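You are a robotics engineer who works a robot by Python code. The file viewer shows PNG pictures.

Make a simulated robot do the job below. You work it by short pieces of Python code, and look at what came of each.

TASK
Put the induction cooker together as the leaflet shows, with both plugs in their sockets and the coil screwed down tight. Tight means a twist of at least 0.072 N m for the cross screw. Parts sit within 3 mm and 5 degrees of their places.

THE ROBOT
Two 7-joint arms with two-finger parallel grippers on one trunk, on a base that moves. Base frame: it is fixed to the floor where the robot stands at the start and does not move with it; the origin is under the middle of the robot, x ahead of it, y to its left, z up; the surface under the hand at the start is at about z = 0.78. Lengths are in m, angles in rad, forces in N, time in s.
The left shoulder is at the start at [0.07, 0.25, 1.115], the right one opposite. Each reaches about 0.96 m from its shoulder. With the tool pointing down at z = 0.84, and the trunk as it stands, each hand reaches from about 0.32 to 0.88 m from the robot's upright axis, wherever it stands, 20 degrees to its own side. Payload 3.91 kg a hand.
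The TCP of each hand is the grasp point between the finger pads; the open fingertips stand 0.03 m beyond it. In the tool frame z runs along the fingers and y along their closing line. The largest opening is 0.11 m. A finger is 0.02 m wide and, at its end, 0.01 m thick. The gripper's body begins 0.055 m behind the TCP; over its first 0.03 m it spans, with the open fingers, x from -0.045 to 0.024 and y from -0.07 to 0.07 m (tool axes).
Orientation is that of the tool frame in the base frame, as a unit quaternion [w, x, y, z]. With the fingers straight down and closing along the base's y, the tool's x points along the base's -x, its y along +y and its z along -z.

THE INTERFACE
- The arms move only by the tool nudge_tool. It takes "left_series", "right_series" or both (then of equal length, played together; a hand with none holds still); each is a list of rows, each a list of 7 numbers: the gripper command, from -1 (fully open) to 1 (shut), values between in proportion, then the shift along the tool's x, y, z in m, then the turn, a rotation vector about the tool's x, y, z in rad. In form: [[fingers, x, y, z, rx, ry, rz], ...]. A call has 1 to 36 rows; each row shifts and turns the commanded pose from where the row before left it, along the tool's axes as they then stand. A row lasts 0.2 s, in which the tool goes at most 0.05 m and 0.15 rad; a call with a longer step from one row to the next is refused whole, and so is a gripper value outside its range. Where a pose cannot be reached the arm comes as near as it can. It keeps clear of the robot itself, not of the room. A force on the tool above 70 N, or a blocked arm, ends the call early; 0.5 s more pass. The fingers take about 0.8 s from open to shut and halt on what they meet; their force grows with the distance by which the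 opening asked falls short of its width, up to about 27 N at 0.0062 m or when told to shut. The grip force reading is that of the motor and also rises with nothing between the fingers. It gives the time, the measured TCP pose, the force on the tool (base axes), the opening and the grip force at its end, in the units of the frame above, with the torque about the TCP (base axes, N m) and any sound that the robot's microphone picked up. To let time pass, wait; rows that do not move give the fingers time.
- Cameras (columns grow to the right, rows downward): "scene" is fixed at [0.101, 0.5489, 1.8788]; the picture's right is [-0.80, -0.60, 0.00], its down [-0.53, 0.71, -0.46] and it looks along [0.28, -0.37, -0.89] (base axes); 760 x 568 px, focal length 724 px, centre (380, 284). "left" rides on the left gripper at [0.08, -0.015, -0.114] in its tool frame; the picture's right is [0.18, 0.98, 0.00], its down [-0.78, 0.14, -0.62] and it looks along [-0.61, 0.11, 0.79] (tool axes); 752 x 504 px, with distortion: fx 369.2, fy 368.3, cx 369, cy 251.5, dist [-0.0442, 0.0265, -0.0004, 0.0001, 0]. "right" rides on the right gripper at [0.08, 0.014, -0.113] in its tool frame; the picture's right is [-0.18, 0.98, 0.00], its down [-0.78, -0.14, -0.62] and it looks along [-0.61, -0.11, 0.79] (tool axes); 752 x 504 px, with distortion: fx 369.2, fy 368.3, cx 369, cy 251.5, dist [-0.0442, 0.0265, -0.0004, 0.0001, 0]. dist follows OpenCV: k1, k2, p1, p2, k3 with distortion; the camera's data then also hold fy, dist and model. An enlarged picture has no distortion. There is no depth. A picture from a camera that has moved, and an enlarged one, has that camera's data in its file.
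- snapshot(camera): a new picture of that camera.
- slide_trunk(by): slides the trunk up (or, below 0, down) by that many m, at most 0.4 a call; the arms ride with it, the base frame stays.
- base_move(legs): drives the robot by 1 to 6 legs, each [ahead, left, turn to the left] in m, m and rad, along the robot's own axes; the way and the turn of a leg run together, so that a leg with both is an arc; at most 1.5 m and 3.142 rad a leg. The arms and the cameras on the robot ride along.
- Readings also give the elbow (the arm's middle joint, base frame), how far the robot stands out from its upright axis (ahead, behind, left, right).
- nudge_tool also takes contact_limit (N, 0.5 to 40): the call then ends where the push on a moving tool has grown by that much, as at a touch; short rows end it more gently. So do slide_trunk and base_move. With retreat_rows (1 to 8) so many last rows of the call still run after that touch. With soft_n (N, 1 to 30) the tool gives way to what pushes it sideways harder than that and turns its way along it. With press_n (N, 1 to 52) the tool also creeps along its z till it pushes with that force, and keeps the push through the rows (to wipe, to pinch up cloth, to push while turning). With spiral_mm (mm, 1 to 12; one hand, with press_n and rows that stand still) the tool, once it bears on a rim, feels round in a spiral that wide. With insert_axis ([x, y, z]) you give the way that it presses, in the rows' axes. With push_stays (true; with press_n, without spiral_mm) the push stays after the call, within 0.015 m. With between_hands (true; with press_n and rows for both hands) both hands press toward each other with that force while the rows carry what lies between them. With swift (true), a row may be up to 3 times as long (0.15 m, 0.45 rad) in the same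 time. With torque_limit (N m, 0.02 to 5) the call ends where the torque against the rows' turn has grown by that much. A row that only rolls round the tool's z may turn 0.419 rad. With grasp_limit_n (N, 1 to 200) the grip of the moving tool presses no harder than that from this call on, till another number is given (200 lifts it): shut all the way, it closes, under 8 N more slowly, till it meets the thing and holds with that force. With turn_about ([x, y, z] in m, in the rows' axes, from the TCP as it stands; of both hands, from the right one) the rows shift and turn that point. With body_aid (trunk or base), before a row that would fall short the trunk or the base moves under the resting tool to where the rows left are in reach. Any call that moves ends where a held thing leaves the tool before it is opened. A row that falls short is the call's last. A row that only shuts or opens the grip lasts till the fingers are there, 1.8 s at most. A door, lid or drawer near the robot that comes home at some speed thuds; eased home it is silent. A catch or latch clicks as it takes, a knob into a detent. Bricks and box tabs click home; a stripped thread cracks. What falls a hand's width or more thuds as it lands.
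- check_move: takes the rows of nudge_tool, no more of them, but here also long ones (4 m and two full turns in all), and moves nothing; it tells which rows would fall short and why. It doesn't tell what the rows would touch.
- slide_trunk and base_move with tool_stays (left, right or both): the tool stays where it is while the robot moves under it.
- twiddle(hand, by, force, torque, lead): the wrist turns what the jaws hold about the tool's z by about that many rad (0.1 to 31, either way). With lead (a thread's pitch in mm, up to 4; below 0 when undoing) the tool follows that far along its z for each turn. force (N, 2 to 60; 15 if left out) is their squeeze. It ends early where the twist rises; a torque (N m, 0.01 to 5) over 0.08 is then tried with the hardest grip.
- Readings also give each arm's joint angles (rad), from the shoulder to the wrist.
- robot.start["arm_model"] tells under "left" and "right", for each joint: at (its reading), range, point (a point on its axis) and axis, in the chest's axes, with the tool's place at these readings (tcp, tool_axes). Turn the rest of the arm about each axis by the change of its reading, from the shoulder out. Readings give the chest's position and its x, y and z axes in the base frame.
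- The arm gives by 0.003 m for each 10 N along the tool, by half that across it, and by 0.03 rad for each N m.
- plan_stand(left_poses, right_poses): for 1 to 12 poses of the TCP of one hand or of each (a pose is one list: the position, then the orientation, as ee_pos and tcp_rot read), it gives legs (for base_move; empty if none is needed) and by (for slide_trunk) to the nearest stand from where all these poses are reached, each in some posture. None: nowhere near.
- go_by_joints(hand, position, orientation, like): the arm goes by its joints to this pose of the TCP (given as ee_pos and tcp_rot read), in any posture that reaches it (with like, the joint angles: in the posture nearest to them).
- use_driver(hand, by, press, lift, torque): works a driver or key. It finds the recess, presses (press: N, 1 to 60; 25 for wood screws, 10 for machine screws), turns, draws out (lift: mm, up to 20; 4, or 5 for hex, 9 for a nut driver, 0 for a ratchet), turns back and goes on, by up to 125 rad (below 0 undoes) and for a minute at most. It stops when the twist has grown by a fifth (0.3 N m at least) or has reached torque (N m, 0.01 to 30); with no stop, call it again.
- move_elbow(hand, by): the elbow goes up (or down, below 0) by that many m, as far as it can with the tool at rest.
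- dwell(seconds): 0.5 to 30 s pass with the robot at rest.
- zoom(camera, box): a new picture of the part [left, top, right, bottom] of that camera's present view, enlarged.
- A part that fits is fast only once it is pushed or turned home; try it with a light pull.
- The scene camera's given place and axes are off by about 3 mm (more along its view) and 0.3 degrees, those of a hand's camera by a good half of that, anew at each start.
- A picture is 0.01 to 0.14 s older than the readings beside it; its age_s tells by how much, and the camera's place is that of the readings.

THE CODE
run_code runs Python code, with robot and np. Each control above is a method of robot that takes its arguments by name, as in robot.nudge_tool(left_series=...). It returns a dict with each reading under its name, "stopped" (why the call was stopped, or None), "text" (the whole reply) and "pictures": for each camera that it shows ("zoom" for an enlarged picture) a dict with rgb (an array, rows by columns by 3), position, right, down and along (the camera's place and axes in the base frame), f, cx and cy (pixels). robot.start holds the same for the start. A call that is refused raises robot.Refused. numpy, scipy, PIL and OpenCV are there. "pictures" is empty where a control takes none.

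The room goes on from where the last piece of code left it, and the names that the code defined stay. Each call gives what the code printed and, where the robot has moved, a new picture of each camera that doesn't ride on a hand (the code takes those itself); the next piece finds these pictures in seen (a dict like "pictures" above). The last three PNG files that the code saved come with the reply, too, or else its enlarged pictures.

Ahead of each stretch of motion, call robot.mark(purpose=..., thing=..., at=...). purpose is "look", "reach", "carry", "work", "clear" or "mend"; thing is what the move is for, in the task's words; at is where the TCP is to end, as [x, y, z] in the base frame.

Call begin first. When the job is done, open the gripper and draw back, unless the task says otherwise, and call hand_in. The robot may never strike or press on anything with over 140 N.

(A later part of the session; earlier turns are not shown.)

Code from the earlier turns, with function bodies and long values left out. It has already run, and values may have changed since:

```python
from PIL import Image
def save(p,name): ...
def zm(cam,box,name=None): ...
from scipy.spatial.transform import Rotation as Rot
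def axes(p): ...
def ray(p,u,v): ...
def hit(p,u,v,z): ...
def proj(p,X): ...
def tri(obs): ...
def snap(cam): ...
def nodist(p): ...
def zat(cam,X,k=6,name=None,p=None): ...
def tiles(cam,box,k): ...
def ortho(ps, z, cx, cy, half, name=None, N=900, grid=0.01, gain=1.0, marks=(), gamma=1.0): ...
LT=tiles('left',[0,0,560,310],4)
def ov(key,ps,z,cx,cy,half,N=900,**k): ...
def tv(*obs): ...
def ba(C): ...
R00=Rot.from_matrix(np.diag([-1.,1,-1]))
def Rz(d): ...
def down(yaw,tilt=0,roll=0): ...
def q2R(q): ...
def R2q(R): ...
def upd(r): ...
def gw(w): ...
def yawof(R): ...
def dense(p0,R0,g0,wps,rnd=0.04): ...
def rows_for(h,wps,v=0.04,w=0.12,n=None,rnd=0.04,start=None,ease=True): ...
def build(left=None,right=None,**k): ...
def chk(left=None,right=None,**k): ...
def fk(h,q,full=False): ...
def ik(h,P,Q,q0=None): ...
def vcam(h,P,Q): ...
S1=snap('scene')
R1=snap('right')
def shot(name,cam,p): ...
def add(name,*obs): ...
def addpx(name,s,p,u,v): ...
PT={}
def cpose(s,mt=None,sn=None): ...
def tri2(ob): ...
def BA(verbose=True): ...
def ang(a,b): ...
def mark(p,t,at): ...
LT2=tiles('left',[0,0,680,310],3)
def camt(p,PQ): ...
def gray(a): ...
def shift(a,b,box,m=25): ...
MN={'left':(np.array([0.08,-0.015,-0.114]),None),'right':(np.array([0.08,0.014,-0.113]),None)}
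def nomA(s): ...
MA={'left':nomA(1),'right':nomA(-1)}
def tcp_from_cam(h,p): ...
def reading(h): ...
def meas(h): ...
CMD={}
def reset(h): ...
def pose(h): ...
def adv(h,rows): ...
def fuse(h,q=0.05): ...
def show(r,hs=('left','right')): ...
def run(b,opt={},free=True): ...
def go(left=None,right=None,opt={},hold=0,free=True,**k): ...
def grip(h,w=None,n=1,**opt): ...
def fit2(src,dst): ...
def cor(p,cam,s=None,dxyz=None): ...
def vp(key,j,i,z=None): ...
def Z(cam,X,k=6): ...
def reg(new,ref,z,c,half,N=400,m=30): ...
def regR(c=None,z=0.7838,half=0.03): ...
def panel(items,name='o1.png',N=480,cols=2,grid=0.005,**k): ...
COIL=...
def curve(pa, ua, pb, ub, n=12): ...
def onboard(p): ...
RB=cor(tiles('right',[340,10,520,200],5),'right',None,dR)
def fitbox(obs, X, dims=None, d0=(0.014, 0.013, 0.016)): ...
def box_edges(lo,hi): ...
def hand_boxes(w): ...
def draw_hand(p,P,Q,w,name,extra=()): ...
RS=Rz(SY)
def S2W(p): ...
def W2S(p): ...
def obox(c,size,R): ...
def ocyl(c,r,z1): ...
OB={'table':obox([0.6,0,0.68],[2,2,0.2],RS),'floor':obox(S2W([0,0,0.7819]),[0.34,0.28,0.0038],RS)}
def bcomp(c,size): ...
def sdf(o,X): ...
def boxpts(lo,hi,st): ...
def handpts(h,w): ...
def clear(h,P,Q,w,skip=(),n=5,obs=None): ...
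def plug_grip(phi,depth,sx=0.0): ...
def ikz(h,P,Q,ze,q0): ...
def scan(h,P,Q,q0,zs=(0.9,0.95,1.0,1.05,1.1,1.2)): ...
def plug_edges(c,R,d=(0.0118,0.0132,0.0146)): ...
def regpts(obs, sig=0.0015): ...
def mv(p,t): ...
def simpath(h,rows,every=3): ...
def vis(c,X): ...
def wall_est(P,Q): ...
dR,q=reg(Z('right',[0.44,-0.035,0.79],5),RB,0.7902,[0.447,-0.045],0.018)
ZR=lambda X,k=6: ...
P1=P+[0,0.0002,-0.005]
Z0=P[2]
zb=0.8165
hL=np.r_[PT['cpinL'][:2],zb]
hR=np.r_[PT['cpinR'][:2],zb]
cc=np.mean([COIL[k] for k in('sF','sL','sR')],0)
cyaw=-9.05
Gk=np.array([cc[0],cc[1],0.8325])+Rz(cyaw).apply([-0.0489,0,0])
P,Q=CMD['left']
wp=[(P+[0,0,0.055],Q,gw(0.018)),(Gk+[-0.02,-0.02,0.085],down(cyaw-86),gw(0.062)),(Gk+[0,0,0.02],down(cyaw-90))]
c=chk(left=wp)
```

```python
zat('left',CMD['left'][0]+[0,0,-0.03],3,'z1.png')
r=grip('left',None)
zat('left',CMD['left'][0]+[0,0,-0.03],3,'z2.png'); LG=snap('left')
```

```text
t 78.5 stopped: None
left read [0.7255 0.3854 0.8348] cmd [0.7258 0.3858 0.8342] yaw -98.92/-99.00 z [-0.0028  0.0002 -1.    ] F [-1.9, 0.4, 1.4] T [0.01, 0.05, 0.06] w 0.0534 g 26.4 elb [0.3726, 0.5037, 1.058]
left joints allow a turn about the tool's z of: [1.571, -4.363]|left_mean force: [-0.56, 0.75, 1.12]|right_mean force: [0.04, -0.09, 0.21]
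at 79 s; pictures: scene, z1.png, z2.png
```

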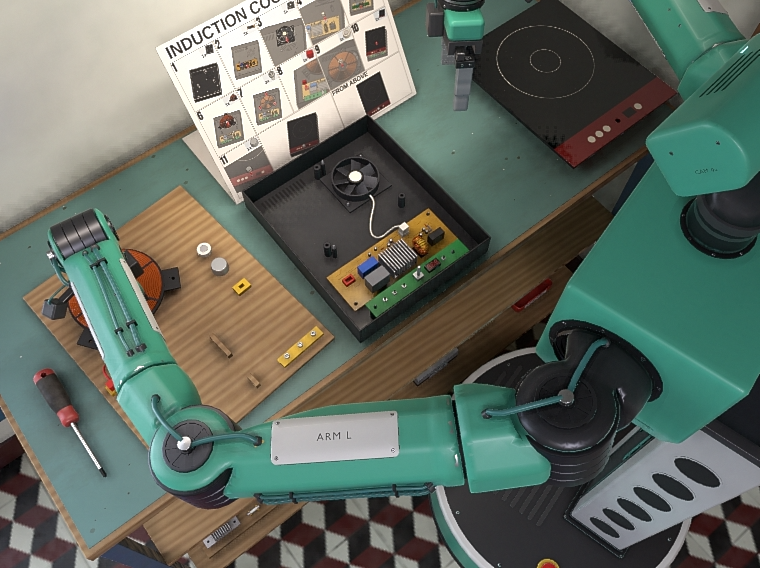

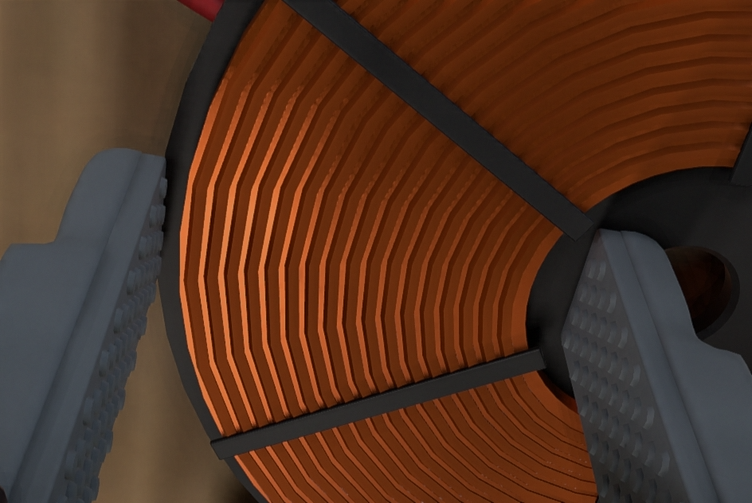

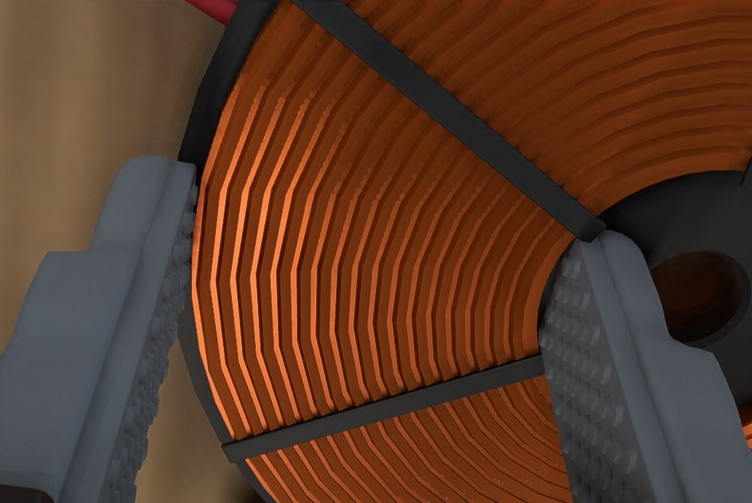

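```python
Pg,Qg=CMD['left']; Rm,tm=fit2([COIL[k] for k in('pF','pL','sF','sL','sR')],[PT[k] for k in('pinF','pinL','postF','postL','postR')]); Pt=Rm.apply(Pg)+tm; Qt=down(yawof(Rm*Qg)); print(Pt,yawof(Qt))
print([np.round((Rm.apply(COIL[a])+tm-PT[b])[:2]*1000,1) for a,b in zip(('pF','pL','sF','sL','sR'),('pinF','pinL','postF','postL','postR'))])
mark('carry','coil',Pt+[0,0,0.016])
A0=zm('left',[560,130,752,290])
r=go(left=[(Pg+[0,0,0.015],Qg)],v=0.004,hold=2)
A1=zm('left',[560,130,752,290]); Image.fromarray(np.hstack([A0['rgb'],A1['rgb']])).save('z1.png'); save(snap('left'),'l.png')
```

```text
[0.5226 0.0241 0.8342] -104.69974276662116
[array([-0.2,  0.1]), array([0.3, 0.2]), array([0. , 0.1]), array([-0.1, -0.2]), array([-0.1, -0.2])]
t 80.2 stopped: None
left read [0.7268 0.3851 0.8497] cmd [0.7268 0.3856 0.8489] yaw -99.08/-98.96 z [-0.0015 -0.0013 -1.    ] F [-0.5, 0.9, -3.7] T [0.02, 0.18, 0.01] w 0.0534 g 27.1 elb [0.3749, 0.5066, 1.0657]
left joints allow a turn about the tool's z of: [1.571, -4.363]|left_mean force: [0.29, 0.12, -3.18]|right_mean force: [-0.13, 0.18, -0.12]
at 80 s; pictures: scene, z1.png, l.png
```

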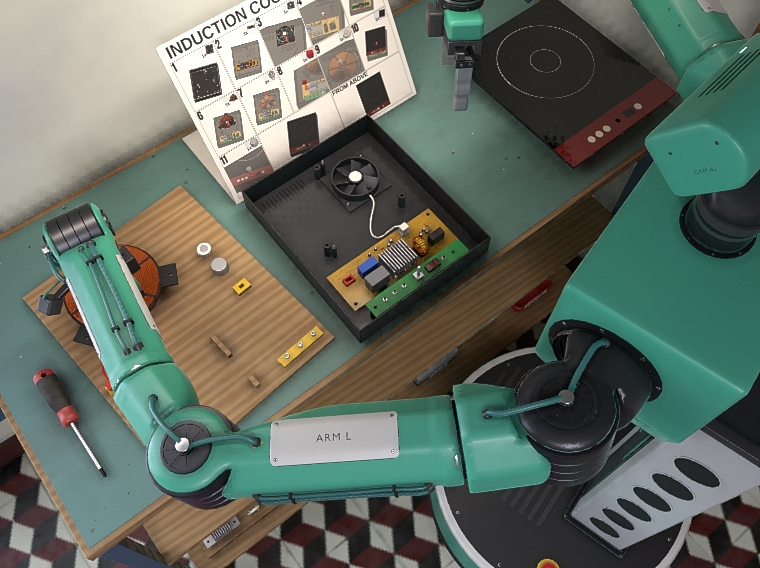

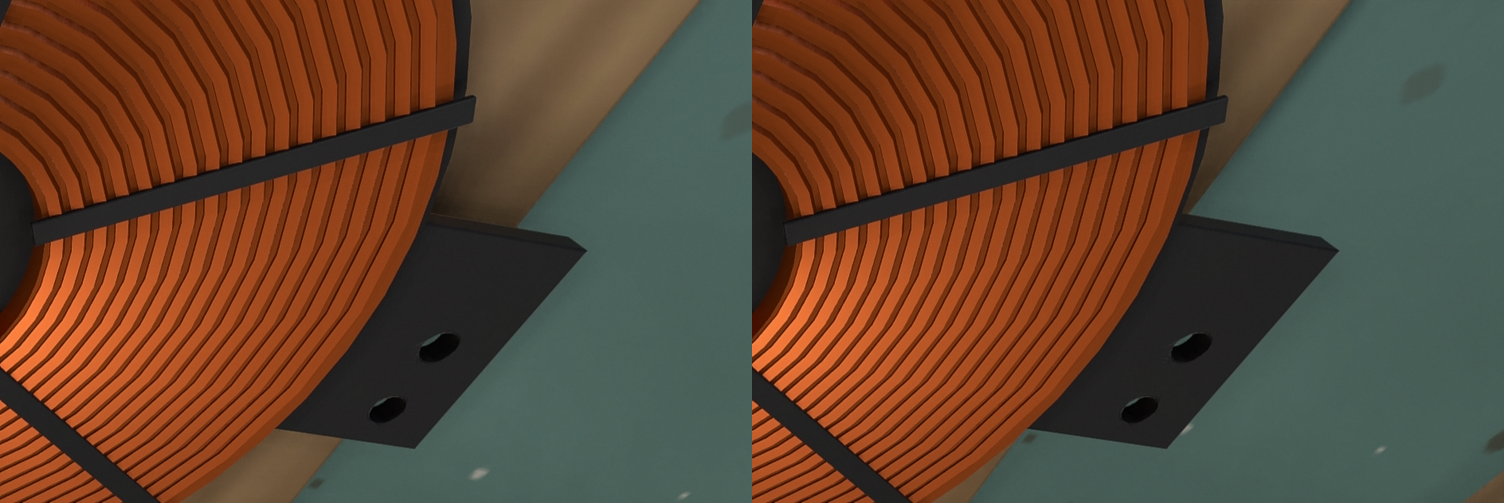

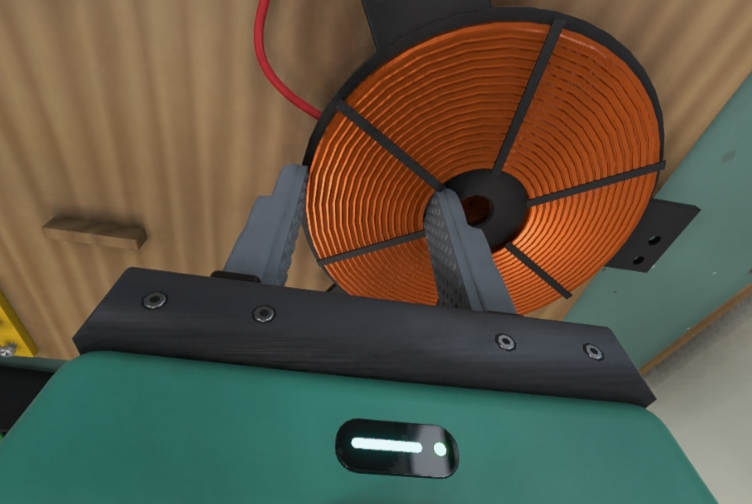

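```python
wp=[([0.715,0.395,0.985],Qg),([0.56,0.27,0.99],down(-102)),([Pt[0],Pt[1],0.985],Qt)]
c=chk(left=wp,v=0.025,rnd=0.06)
if 'every row' in c['text']:
    r=go(left=wp,v=0.025,rnd=0.06); save(snap('left'),'l.png'); save(snap('right'),'r.png'); zat('scene',[0.48,0.12,0.88],5,'z1.png')
```

```text
rows 25
every row is in reach
t 86.1 stopped: None
left read [0.521  0.0221 0.9854] cmd [0.522  0.0235 0.9851] yaw -104.79/-104.74 z [ 0.0012 -0.0016 -1.    ] F [0.0, -0.7, -3.9] T [0.03, 0.18, -0.01] w 0.0534 g 27.1 elb [0.4487, 0.3816, 1.1249]
left joints allow a turn about the tool's z of: [2.443, -3.316]
at 86 s; pictures: scene, l.png, r.png, z1.png
```

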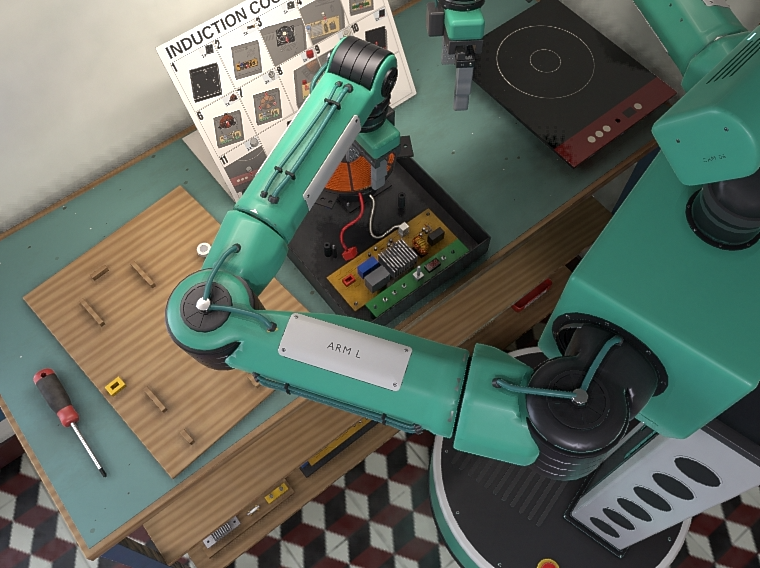

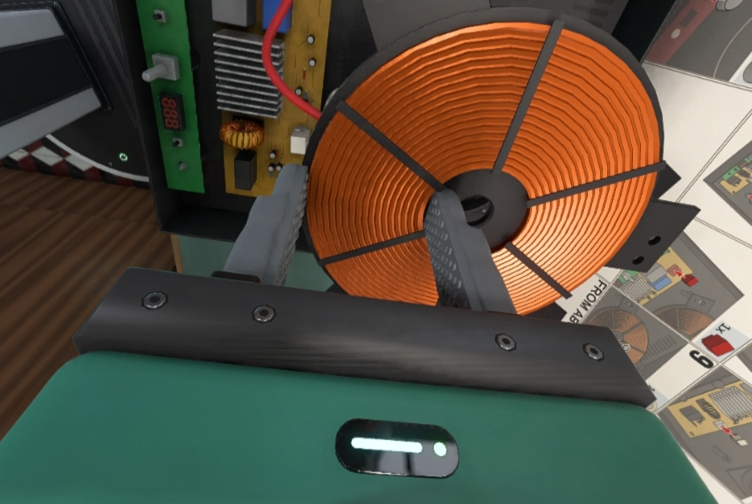

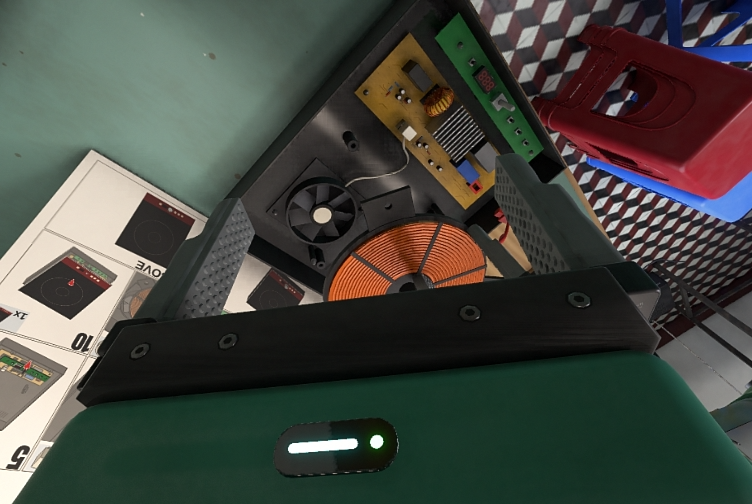

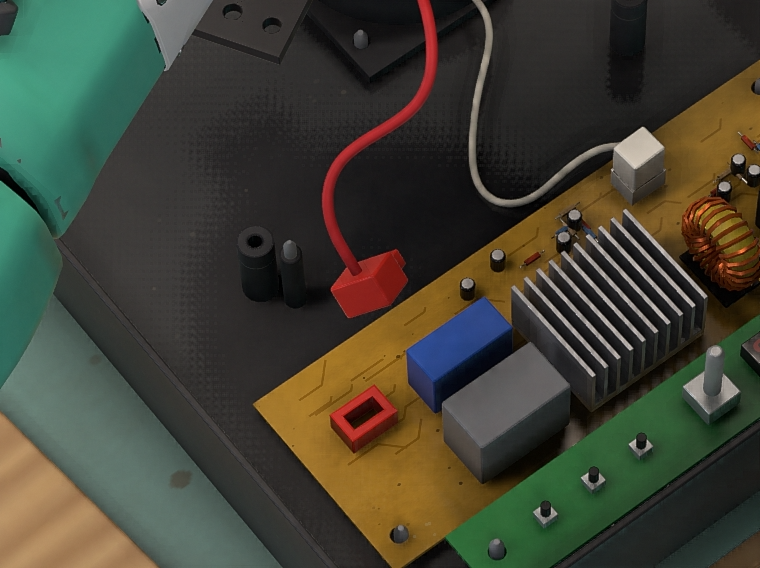

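```python
zs=cor(zat('scene',[0.48,0.12,0.88],5),'scene'); Rf=cor(snap('right'),'right',None,dR)
X,e=tri([(zs,368,285),(Rf,500,214)]); print(X,e)
zs=cor(zat('scene',X,16,'z1.png'),'scene'); zr=cor(zat('right',X,12,'z2.png'),'right',None,dR)
panel([('s1',Z('scene',[0.47,0.12,0.8],6),0.799,[0.475,0.13],0.065,[X]),('s2',RB,0.799,[0.475,0.13],0.065,[X])],N=650)
```

```text
[0.4814 0.1197 0.8741] [np.float64(0.0), np.float64(0.0)]
at 86 s; pictures: z1.png, z2.png, o1.png
```

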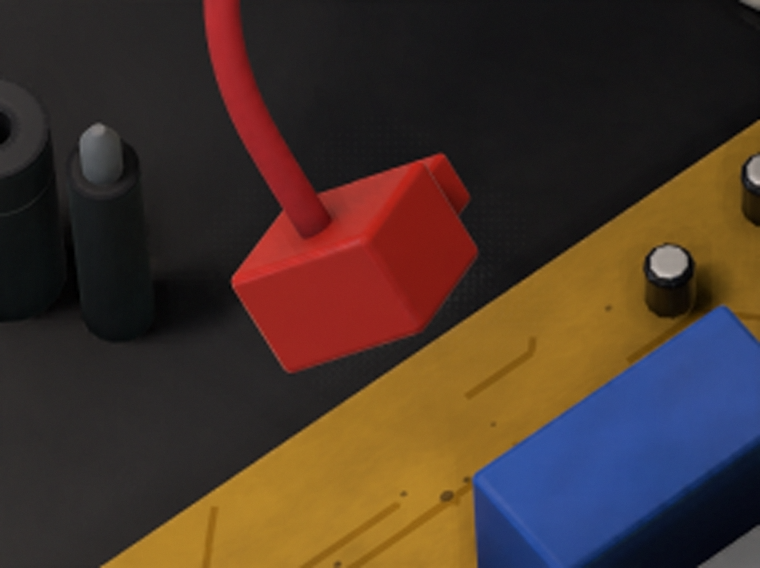

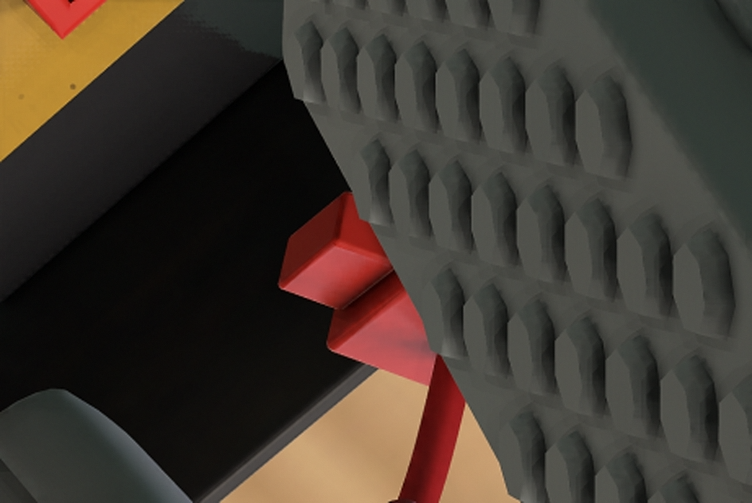

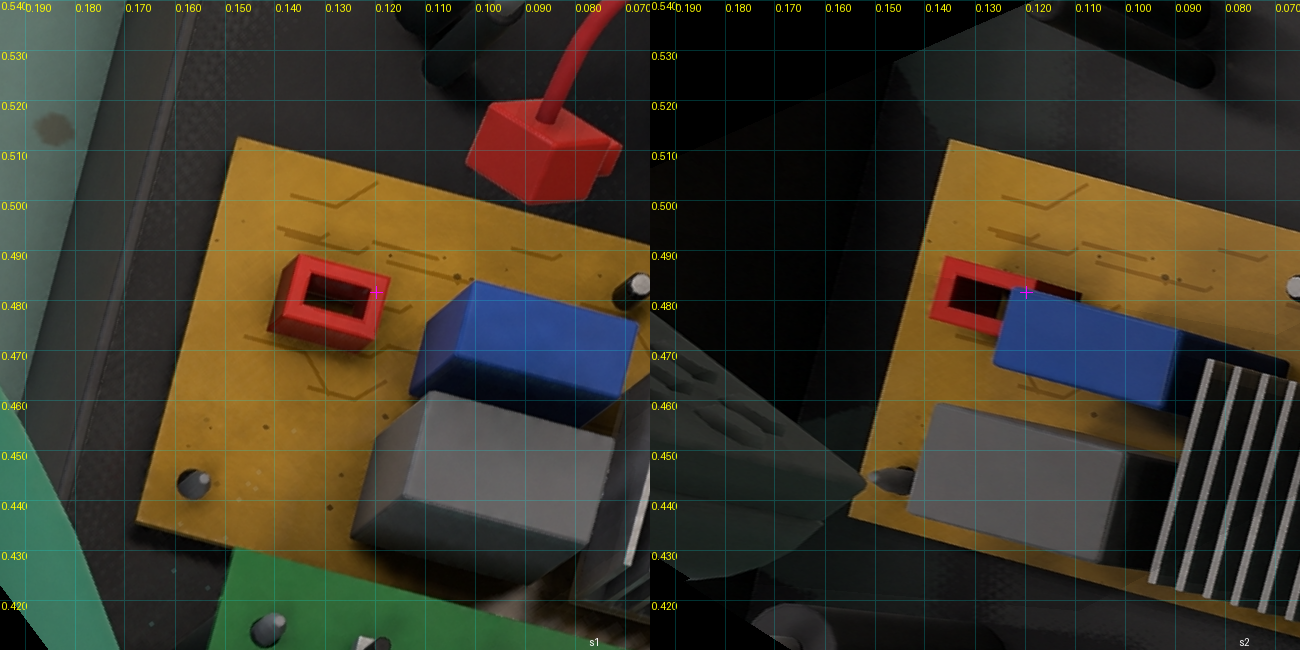

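```python
RSK=np.array([0.4807,0.1275,0.799]); OB['rsock']=obox([RSK[0],RSK[1],0.7945],[0.013,0.019,0.009],RS)
wp=[([0.502,0.047,0.94],Qt),([0.503,0.046,0.905],Qt),([Pt[0],Pt[1],0.88],Qt),([Pt[0],Pt[1],0.866],Qt)]
r=go(left=wp,v=0.012,rnd=0.012); save(snap('left'),'l.png'); save(snap('right'),'r.png'); zat('scene',[0.48,0.12,0.82],5,'z1.png')
```

```text
t 89.4 stopped: None
left read [0.5203 0.0235 0.8677] cmd [0.5218 0.0241 0.8666] yaw -104.79/-104.74 z [ 0.0012 -0.0016 -1.    ] F [0.4, -0.5, -2.9] T [0.04, 0.15, -0.03] w 0.0534 g 26.8 elb [0.4397, 0.3894, 1.0578]
left joints allow a turn about the tool's z of: [2.618, -3.491]
at 89 s; pictures: scene, l.png, r.png, z1.png
```

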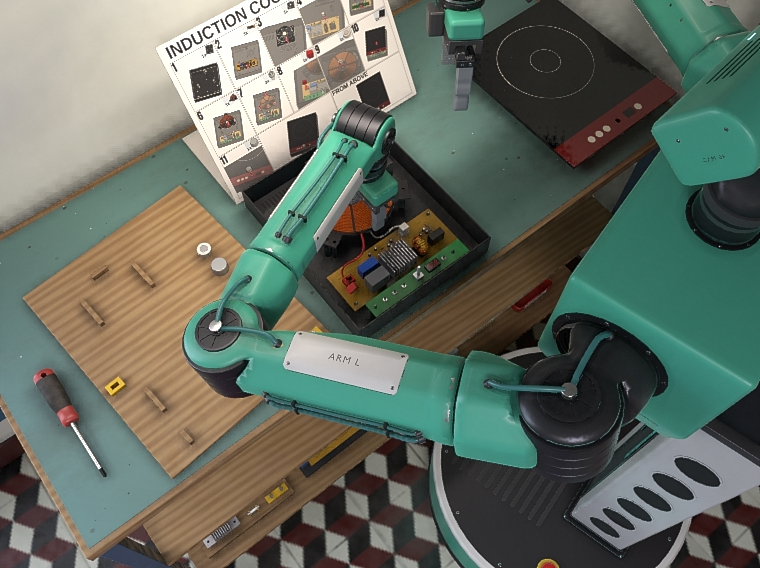

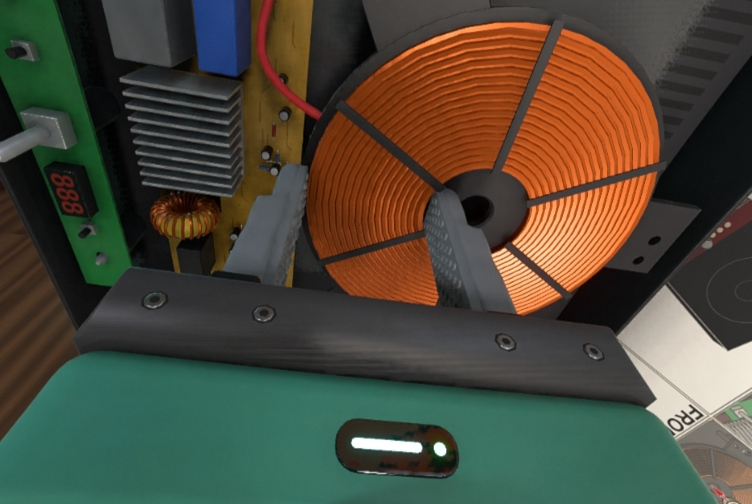

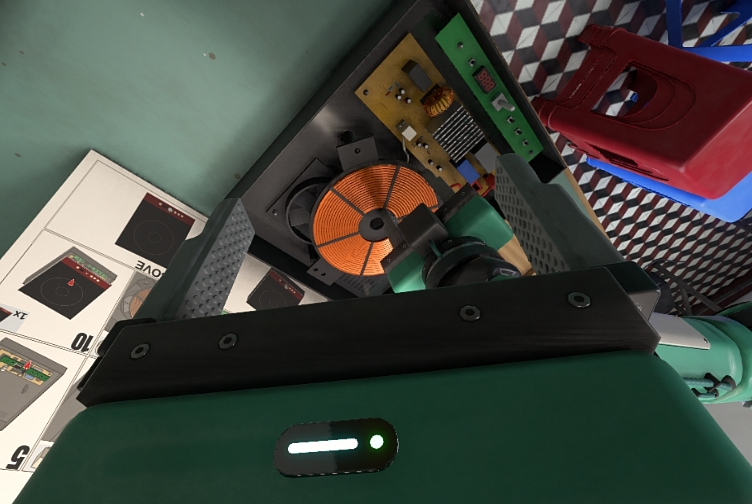

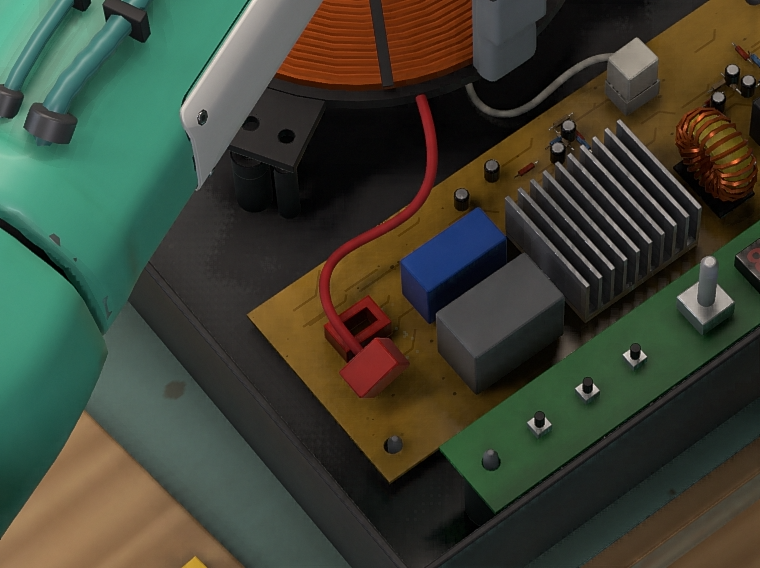

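```python
dR,q=reg(Z('right',[0.44,-0.035,0.79],5),RB,0.7902,[0.447,-0.045],0.018); print(dR,q)
dR=dR+[0.0007,-0.0003,0]
zb=CMD['left'][0][2]-(Pg[2]-0.8025); print(zb)
H={k:np.r_[PT[k][:2],zb] for k in('pinF','pinL','postF','postL','postR')}
cL=(H['pinL']+H['postL'])/2;cF=(H['pinF']+H['postF'])/2
panel([('p1',Z('scene',cL),zb,cL,0.015,[H['pinL'],H['postL']]),('p2',ZR(cF),zb,cF,0.015,[H['pinF'],H['postF']]),('p3',ZR(H['postR']),zb,H['postR'],0.015,[H['postR']]),
('p4',Z('scene',H['postR']),zb,H['postR'],0.015,[H['postR']]),('p5',ZR(PT['fpinR']),0.7892,PT['fpinR'],0.015,[PT['fpinR']]),('p6',ZR(PT['mpinR']),0.7902,PT['mpinR'],0.015,[PT['mpinR']])],cols=3,N=420,gamma=0.6)
```

```text
[-0.0024 -0.0001  0.    ] 0.94
0.8348984942966416
at 89 s; pictures: o1.png
```

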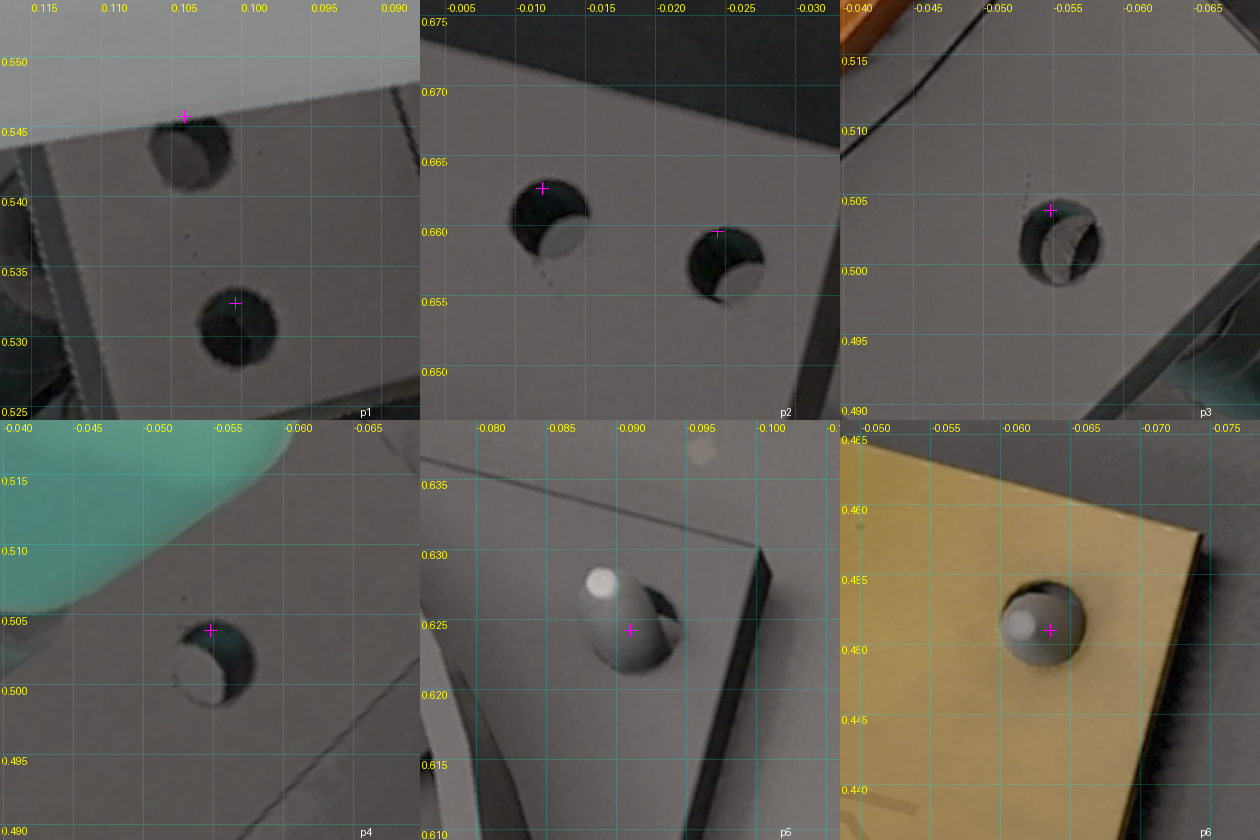

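```python
P,Q=CMD['left']; P1=P+[0.0021,0.0004,-0.004]; Z0=P[2]
r=go(left=[(P1,Q),(P1+[0,0,-0.016],Q)],v=0.003,rnd=0.002,opt=dict(contact_limit=6)); print('sunk',Z0-CMD['left'][0][2])
def coilcheck():
    zb=0.8183
    H={k:np.r_[PT[k][:2],zb] for k in('pinF','pinL','postF','postL','postR')}
    cL=(H['pinL']+H['postL'])/2;cF=(H['pinF']+H['postF'])/2
    panel([('p1',Z('scene',cL),zb,cL,0.015,[H['pinL'],H['postL']]),('p2',ZR(cF),zb,cF,0.015,[H['pinF'],H['postF']]),('p3',ZR(H['postR']),zb,H['postR'],0.015,[H['postR']]),
    ('p4',Z('scene',H['postR']),zb,H['postR'],0.015,[H['postR']]),('p5',Z('scene',cF),zb,cF,0.015,[H['pinF'],H['postF']]),('p6',ZR(cL),zb,cL,0.015,[H['pinL'],H['postL']])],cols=3,N=420,gamma=0.6)
coilcheck(); zat('scene',[0.48,0.12,0.82],5,'z1.png'); zm('left',[560,130,752,290],'z2.png')
```

```text
t 91.4 stopped: stopped in row 8 (left hand): the force on the tool changed by as much as was asked; the commanded pose now lies on the row's line, as far along as the tool got
left read [0.5238 0.024  0.8538] cmd [0.5242 0.0244 0.8529] yaw -104.79/-104.77 z [-0.0052  0.0035 -1.    ] F [-2.5, 0.7, -4.4] T [0.09, 0.33, -0.07] w 0.0534 g 26.5 elb [0.4383, 0.3864, 1.0537]
left joints allow a turn about the tool's z of: [2.443, -3.491]|stopped in row 8 (left hand): the force on the tool changed by as much as was asked; the commanded pose now lies on the row's line, as far along as the tool got
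sunk 0.013678234171822012
at 91 s; pictures: scene, o1.png, z1.png, z2.png
```

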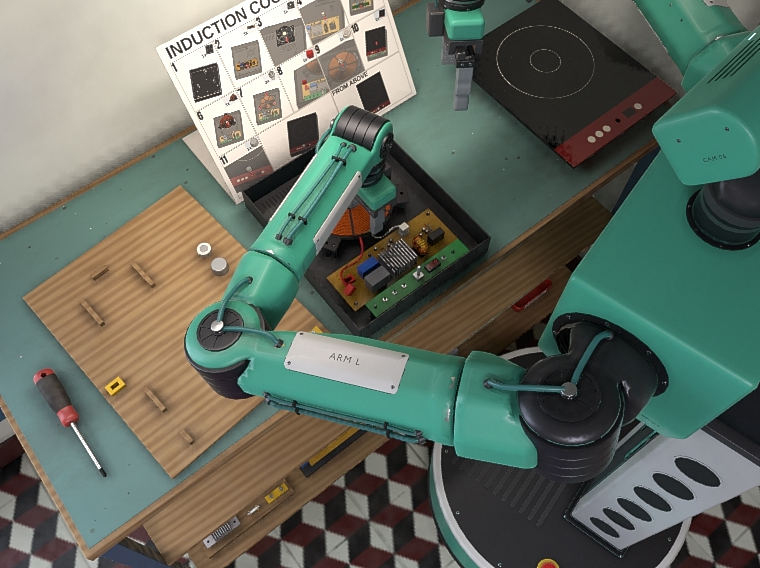

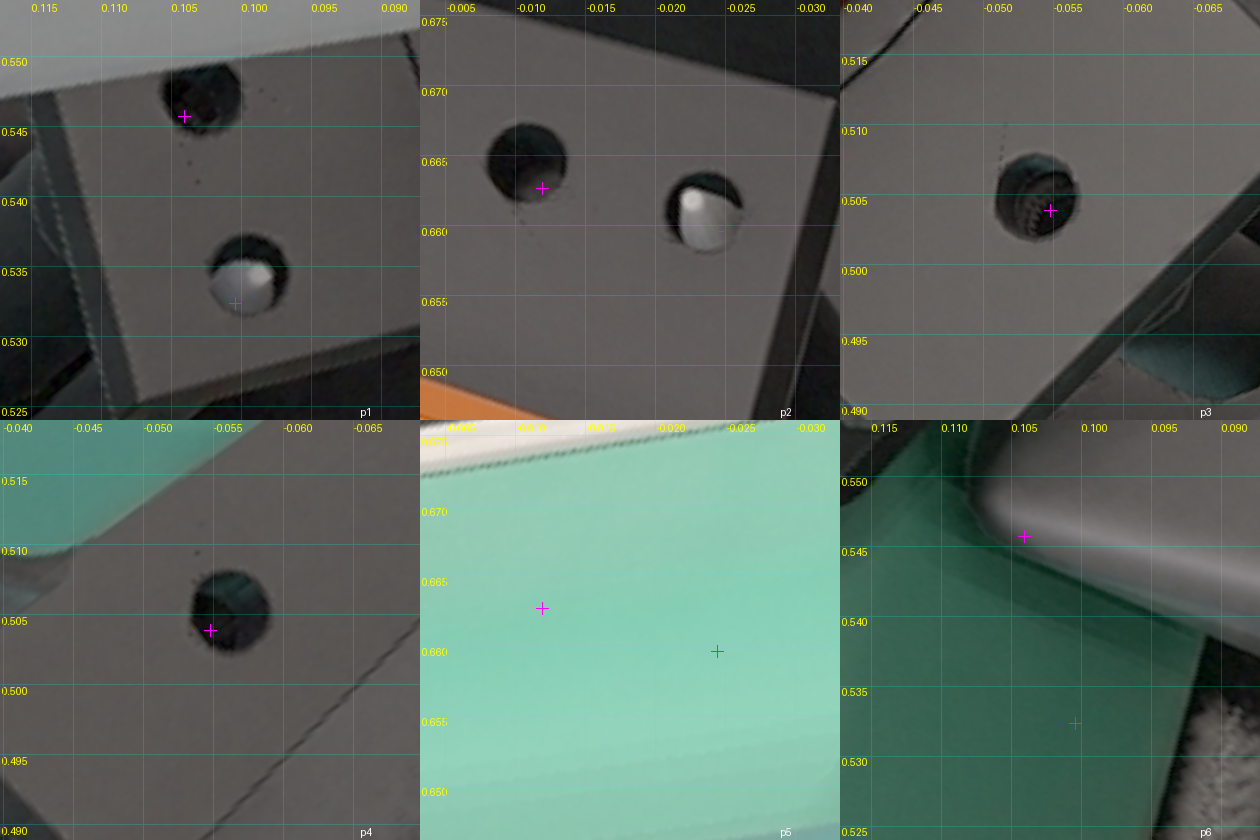

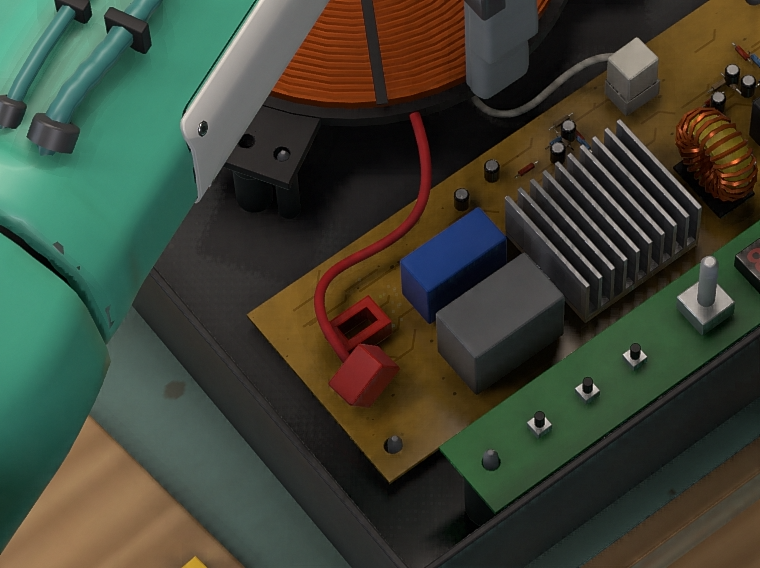

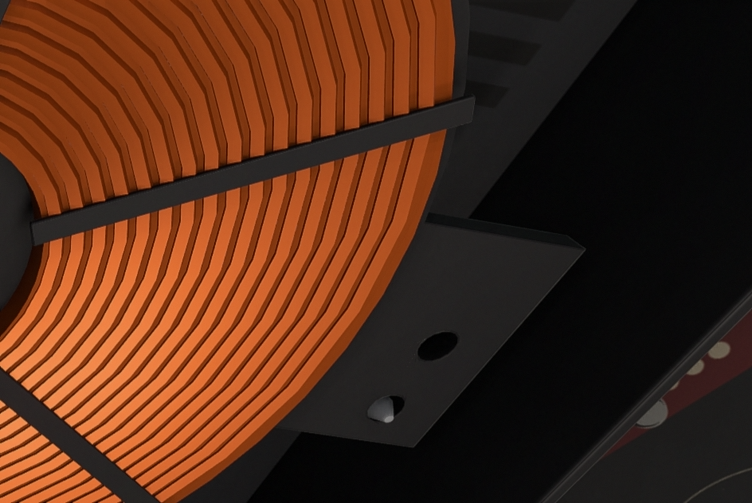

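```python
P,Q=CMD['left']
r=go(left=[(P+[-0.0005,0.0001,-0.001],Q),(P+[-0.0005,0.0001,-0.006],Q)],v=0.0012,rnd=0.0005,ease=False,opt=dict(contact_limit=10)); print('sunk',Z0-CMD['left'][0][2])
coilcheck()
```

```text
t 92.8 stopped: None
left read [0.5227 0.0243 0.8512] cmd [0.5238 0.0247 0.8485] yaw -104.86/-104.79 z [ 0.  0. -1.] F [-1.5, -0.2, 2.7] T [0.04, 0.18, -0.02] w 0.0534 g 26.5 elb [0.4369, 0.3857, 1.0526]
left joints allow a turn about the tool's z of: [2.443, -3.665]
sunk 0.01804509911356822
at 93 s; pictures: scene, o1.png
```

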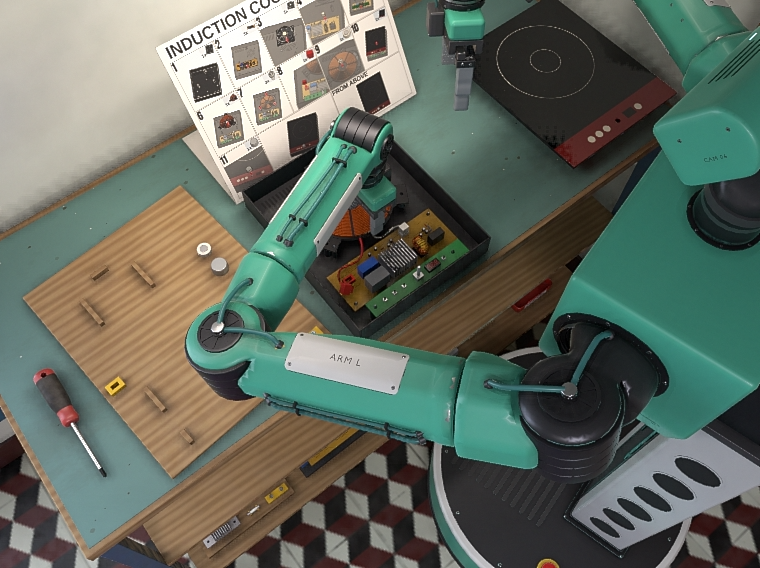

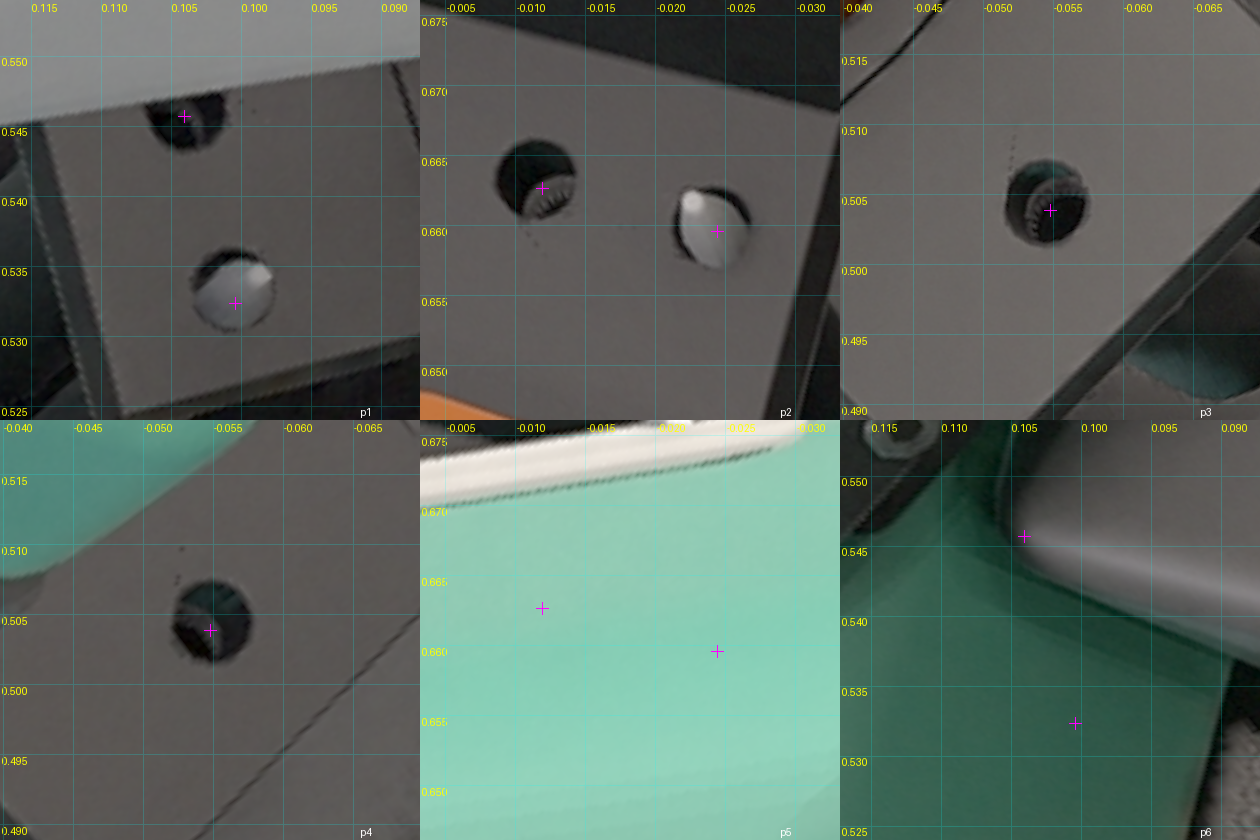

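```python
Rf=cor(snap('right'),'right',None,dR); Sf=cor(S1,'scene'); R1c=cor(R1,'right','R1')
bR,e=tri([(Sf,416.5,94),(Rf,90,149),(R1c,50,122)]); print('bottom right',bR,e)
p1,e=tri([(Sf,381.5,98),(R1c,150,205)]); print(e)
z=cor(zm('scene',[310,0,470,120]),'scene')
# panel line crossings seen in both
a1,e=tri([(z,423,243),(Rf,46,229)]); print(a1,e)
a2,e=tri([(z,191,120),(R1c,77,349)]); print(a2,e)
bL=hit(Sf,238,204,bR[2]); print(bL)
n=np.cross(bL-bR,a2-bR); n/=np.linalg.norm(n); print('normal',n,np.degrees(np.arcsin(abs(n[2]))))
o,d=ray(Sf,156,50); tL=o+d*((bR-o)@n)/(d@n); print('top left',tL)
for a,b in(((775,283),(121,272)),((957,312),(301,301)),((1138,339),(481,328))): print(tv(('w9',*a),('w8',b[0]+3,b[1]+5)))
print(tv(('w9',1220,313),('w8',532+3,298+5)))
```

```text
bottom right [ 0.6353 -0.286   0.7804] [np.float64(0.2), np.float64(0.2), np.float64(0.3)]
[np.float64(1.1), np.float64(1.1)]
[ 0.6797 -0.285   0.8676] [np.float64(0.1), np.float64(0.1)]
[ 0.7447 -0.2224  0.941 ] [np.float64(0.1), np.float64(0.1)]
[0.7427 0.1194 0.7804]
normal [ 0.8444 -0.2237 -0.4868] 29.130251523811644
top left [0.8845 0.0847 1.0424]
(array([0.4753, 0.2954, 0.7987]), [0.4, 0.4])
(array([0.4709, 0.2672, 0.7984]), [0.4, 0.4])
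(array([0.4668, 0.2394, 0.7984]), [0.4, 0.4])
(array([0.4734, 0.2244, 0.7905]), [0.3, 0.3])
at 94 s; pictures: 564_zoom.png
```

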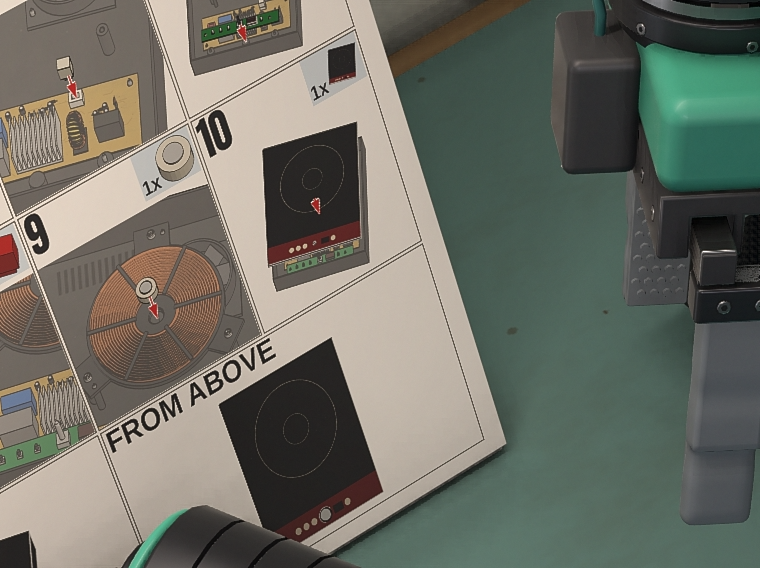

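```python
Rl=RS*Rot.from_euler('y',29.13,degrees=True); OB['leaflet']=obox((bL+bR)/2+Rl.apply([0.002,0,0.15]),[0.004,0.42,0.30],Rl)
CC=np.array([0.5713,0.0125,0.8185]); OB['coil']=ocyl(CC,0.076,0.8228)
SCR=[np.array([0.4668,0.2394,0.7985]),np.array([0.4709,0.2672,0.7985]),np.array([0.4753,0.2954,0.7985])]
P,Q=CMD['left']; mark('clear','coil',P+[0,0,0.05])
r=run({'left_series':[[1,0,0,-0.0022,0,0,0],[gw(0.063),0,0,0,0,0,0]]},free=False)
P,Q=CMD['left']; Gs=SCR[0]+[0,0,0.028]; mark('reach','screw',Gs)
wp=[(P+[0,0,0.05],Q,gw(0.06)),(Gs+[0,0,0.07],down(-99),gw(0.016)),(Gs+[0,0,0.014],)]
r=go(left=wp,rnd=0.025); save(snap('left'),'l.png'); zat('left',SCR[0],4,'z1.png'); zat('scene',[0.5,0.08,0.82],4,'z2.png')
```

```text
t 94.4 stopped: None
left read [0.5225 0.0249 0.8505] cmd [0.5238 0.0247 0.8507] yaw -104.86/-104.79 z [ 0.0012 -0.0016 -1.    ] F [0.2, -0.3, 1.4] T [0.02, -0.04, 0.01] w 0.0636 g 0.5 elb [0.4392, 0.3876, 1.0505]
left joints allow a turn about the tool's z of: [2.443, -3.665]
t 97.2 stopped: None
left read [0.4654 0.2387 0.8412] cmd [0.4666 0.2394 0.8404] yaw -99.08/-99.04 z [ 0.0082 -0.0035 -1.    ] F [0.2, 0.3, 0.9] T [-0.02, 0.01, 0.0] w 0.0156 g 0.0 elb [0.2995, 0.5734, 1.0634]
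left joints allow a turn about the tool's z of: [2.443, -3.665]
at 97 s; pictures: scene, l.png, z1.png, z2.png
```

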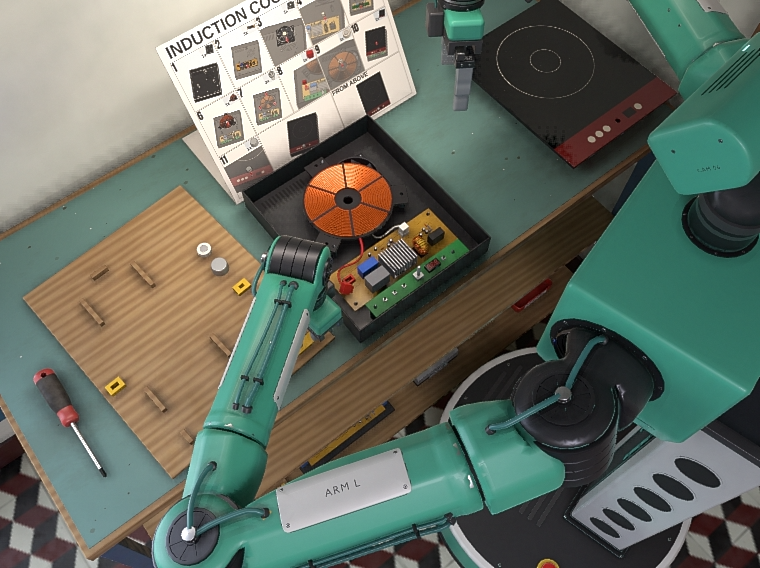

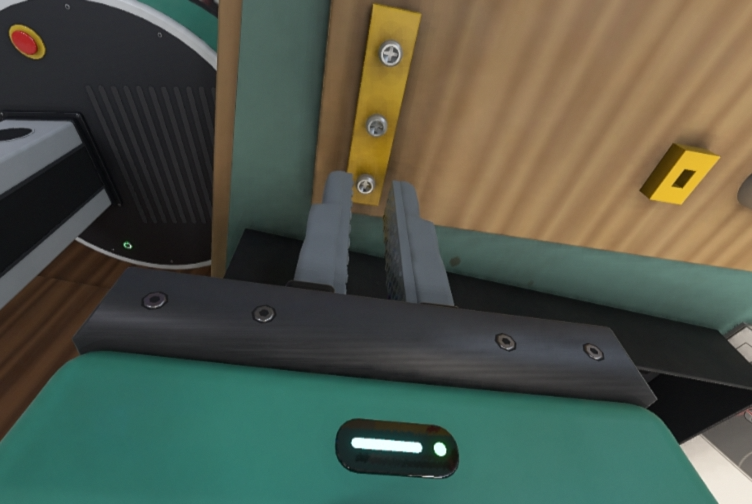

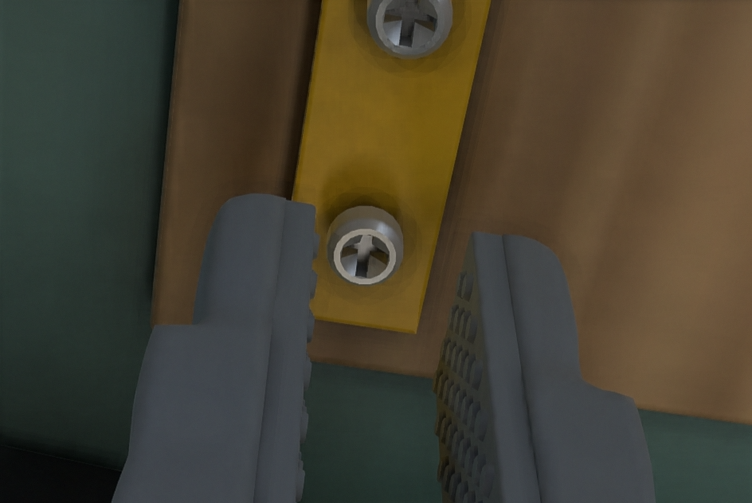

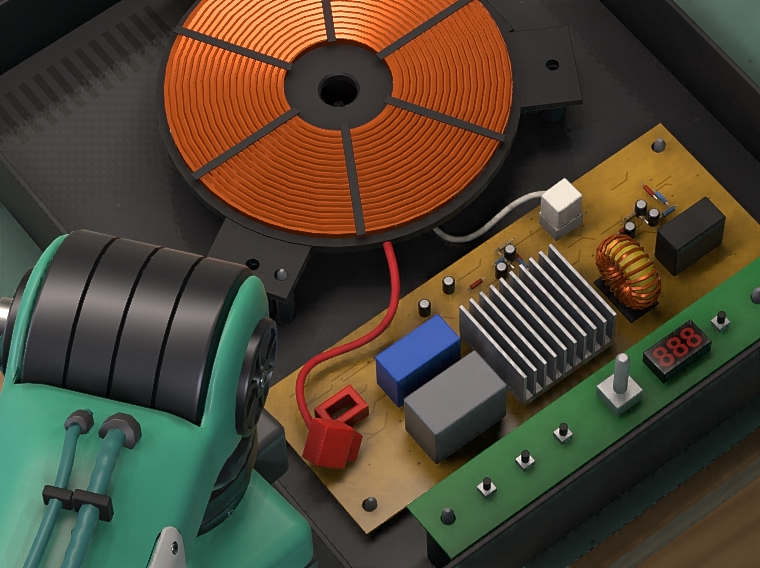

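```python
FM={'left':np.zeros(6),'right':np.zeros(6)}
def intool(p,h,full=None):
    # the picture as seen from a hand at the origin, pointing down with yaw 0
    if isinstance(p,list): return [intool(q,h,full) for q in p]
    A=R00.as_matrix()@MA[h]; o=R00.apply(MN[h][0]); m=FM[h]; o=o+m[:3]; A=Rot.from_rotvec(m[3:]).as_matrix()@A
    d=dict(p); d.update(position=o,right=A[:,0],down=A[:,1],along=A[:,2]); return d
LT8=tiles('left',[280,0,480,260],4)
zz=zat('left',SCR[0],4); print(np.array(zz['right'])-np.array(snap('left')['right']))
it=[]
for n,(T,w) in enumerate(((LT8,0.0156),(LT2,0.0622),(LT,0.1101))):
    for s in(1,-1):
        it.append(('f%d%s'%(n,'LR'[s<0]),intool(T,'left'),-0.03,[0,s*w/2],0.015,[[x,s*w/2] for x in(-0.01,0.01)]))
panel([it[i] for i in(0,2,4,1,3,5)],cols=3,N=420,gamma=0.6)
```

```text
[0. 0. 0.]
at 97 s; pictures: o1.png
```

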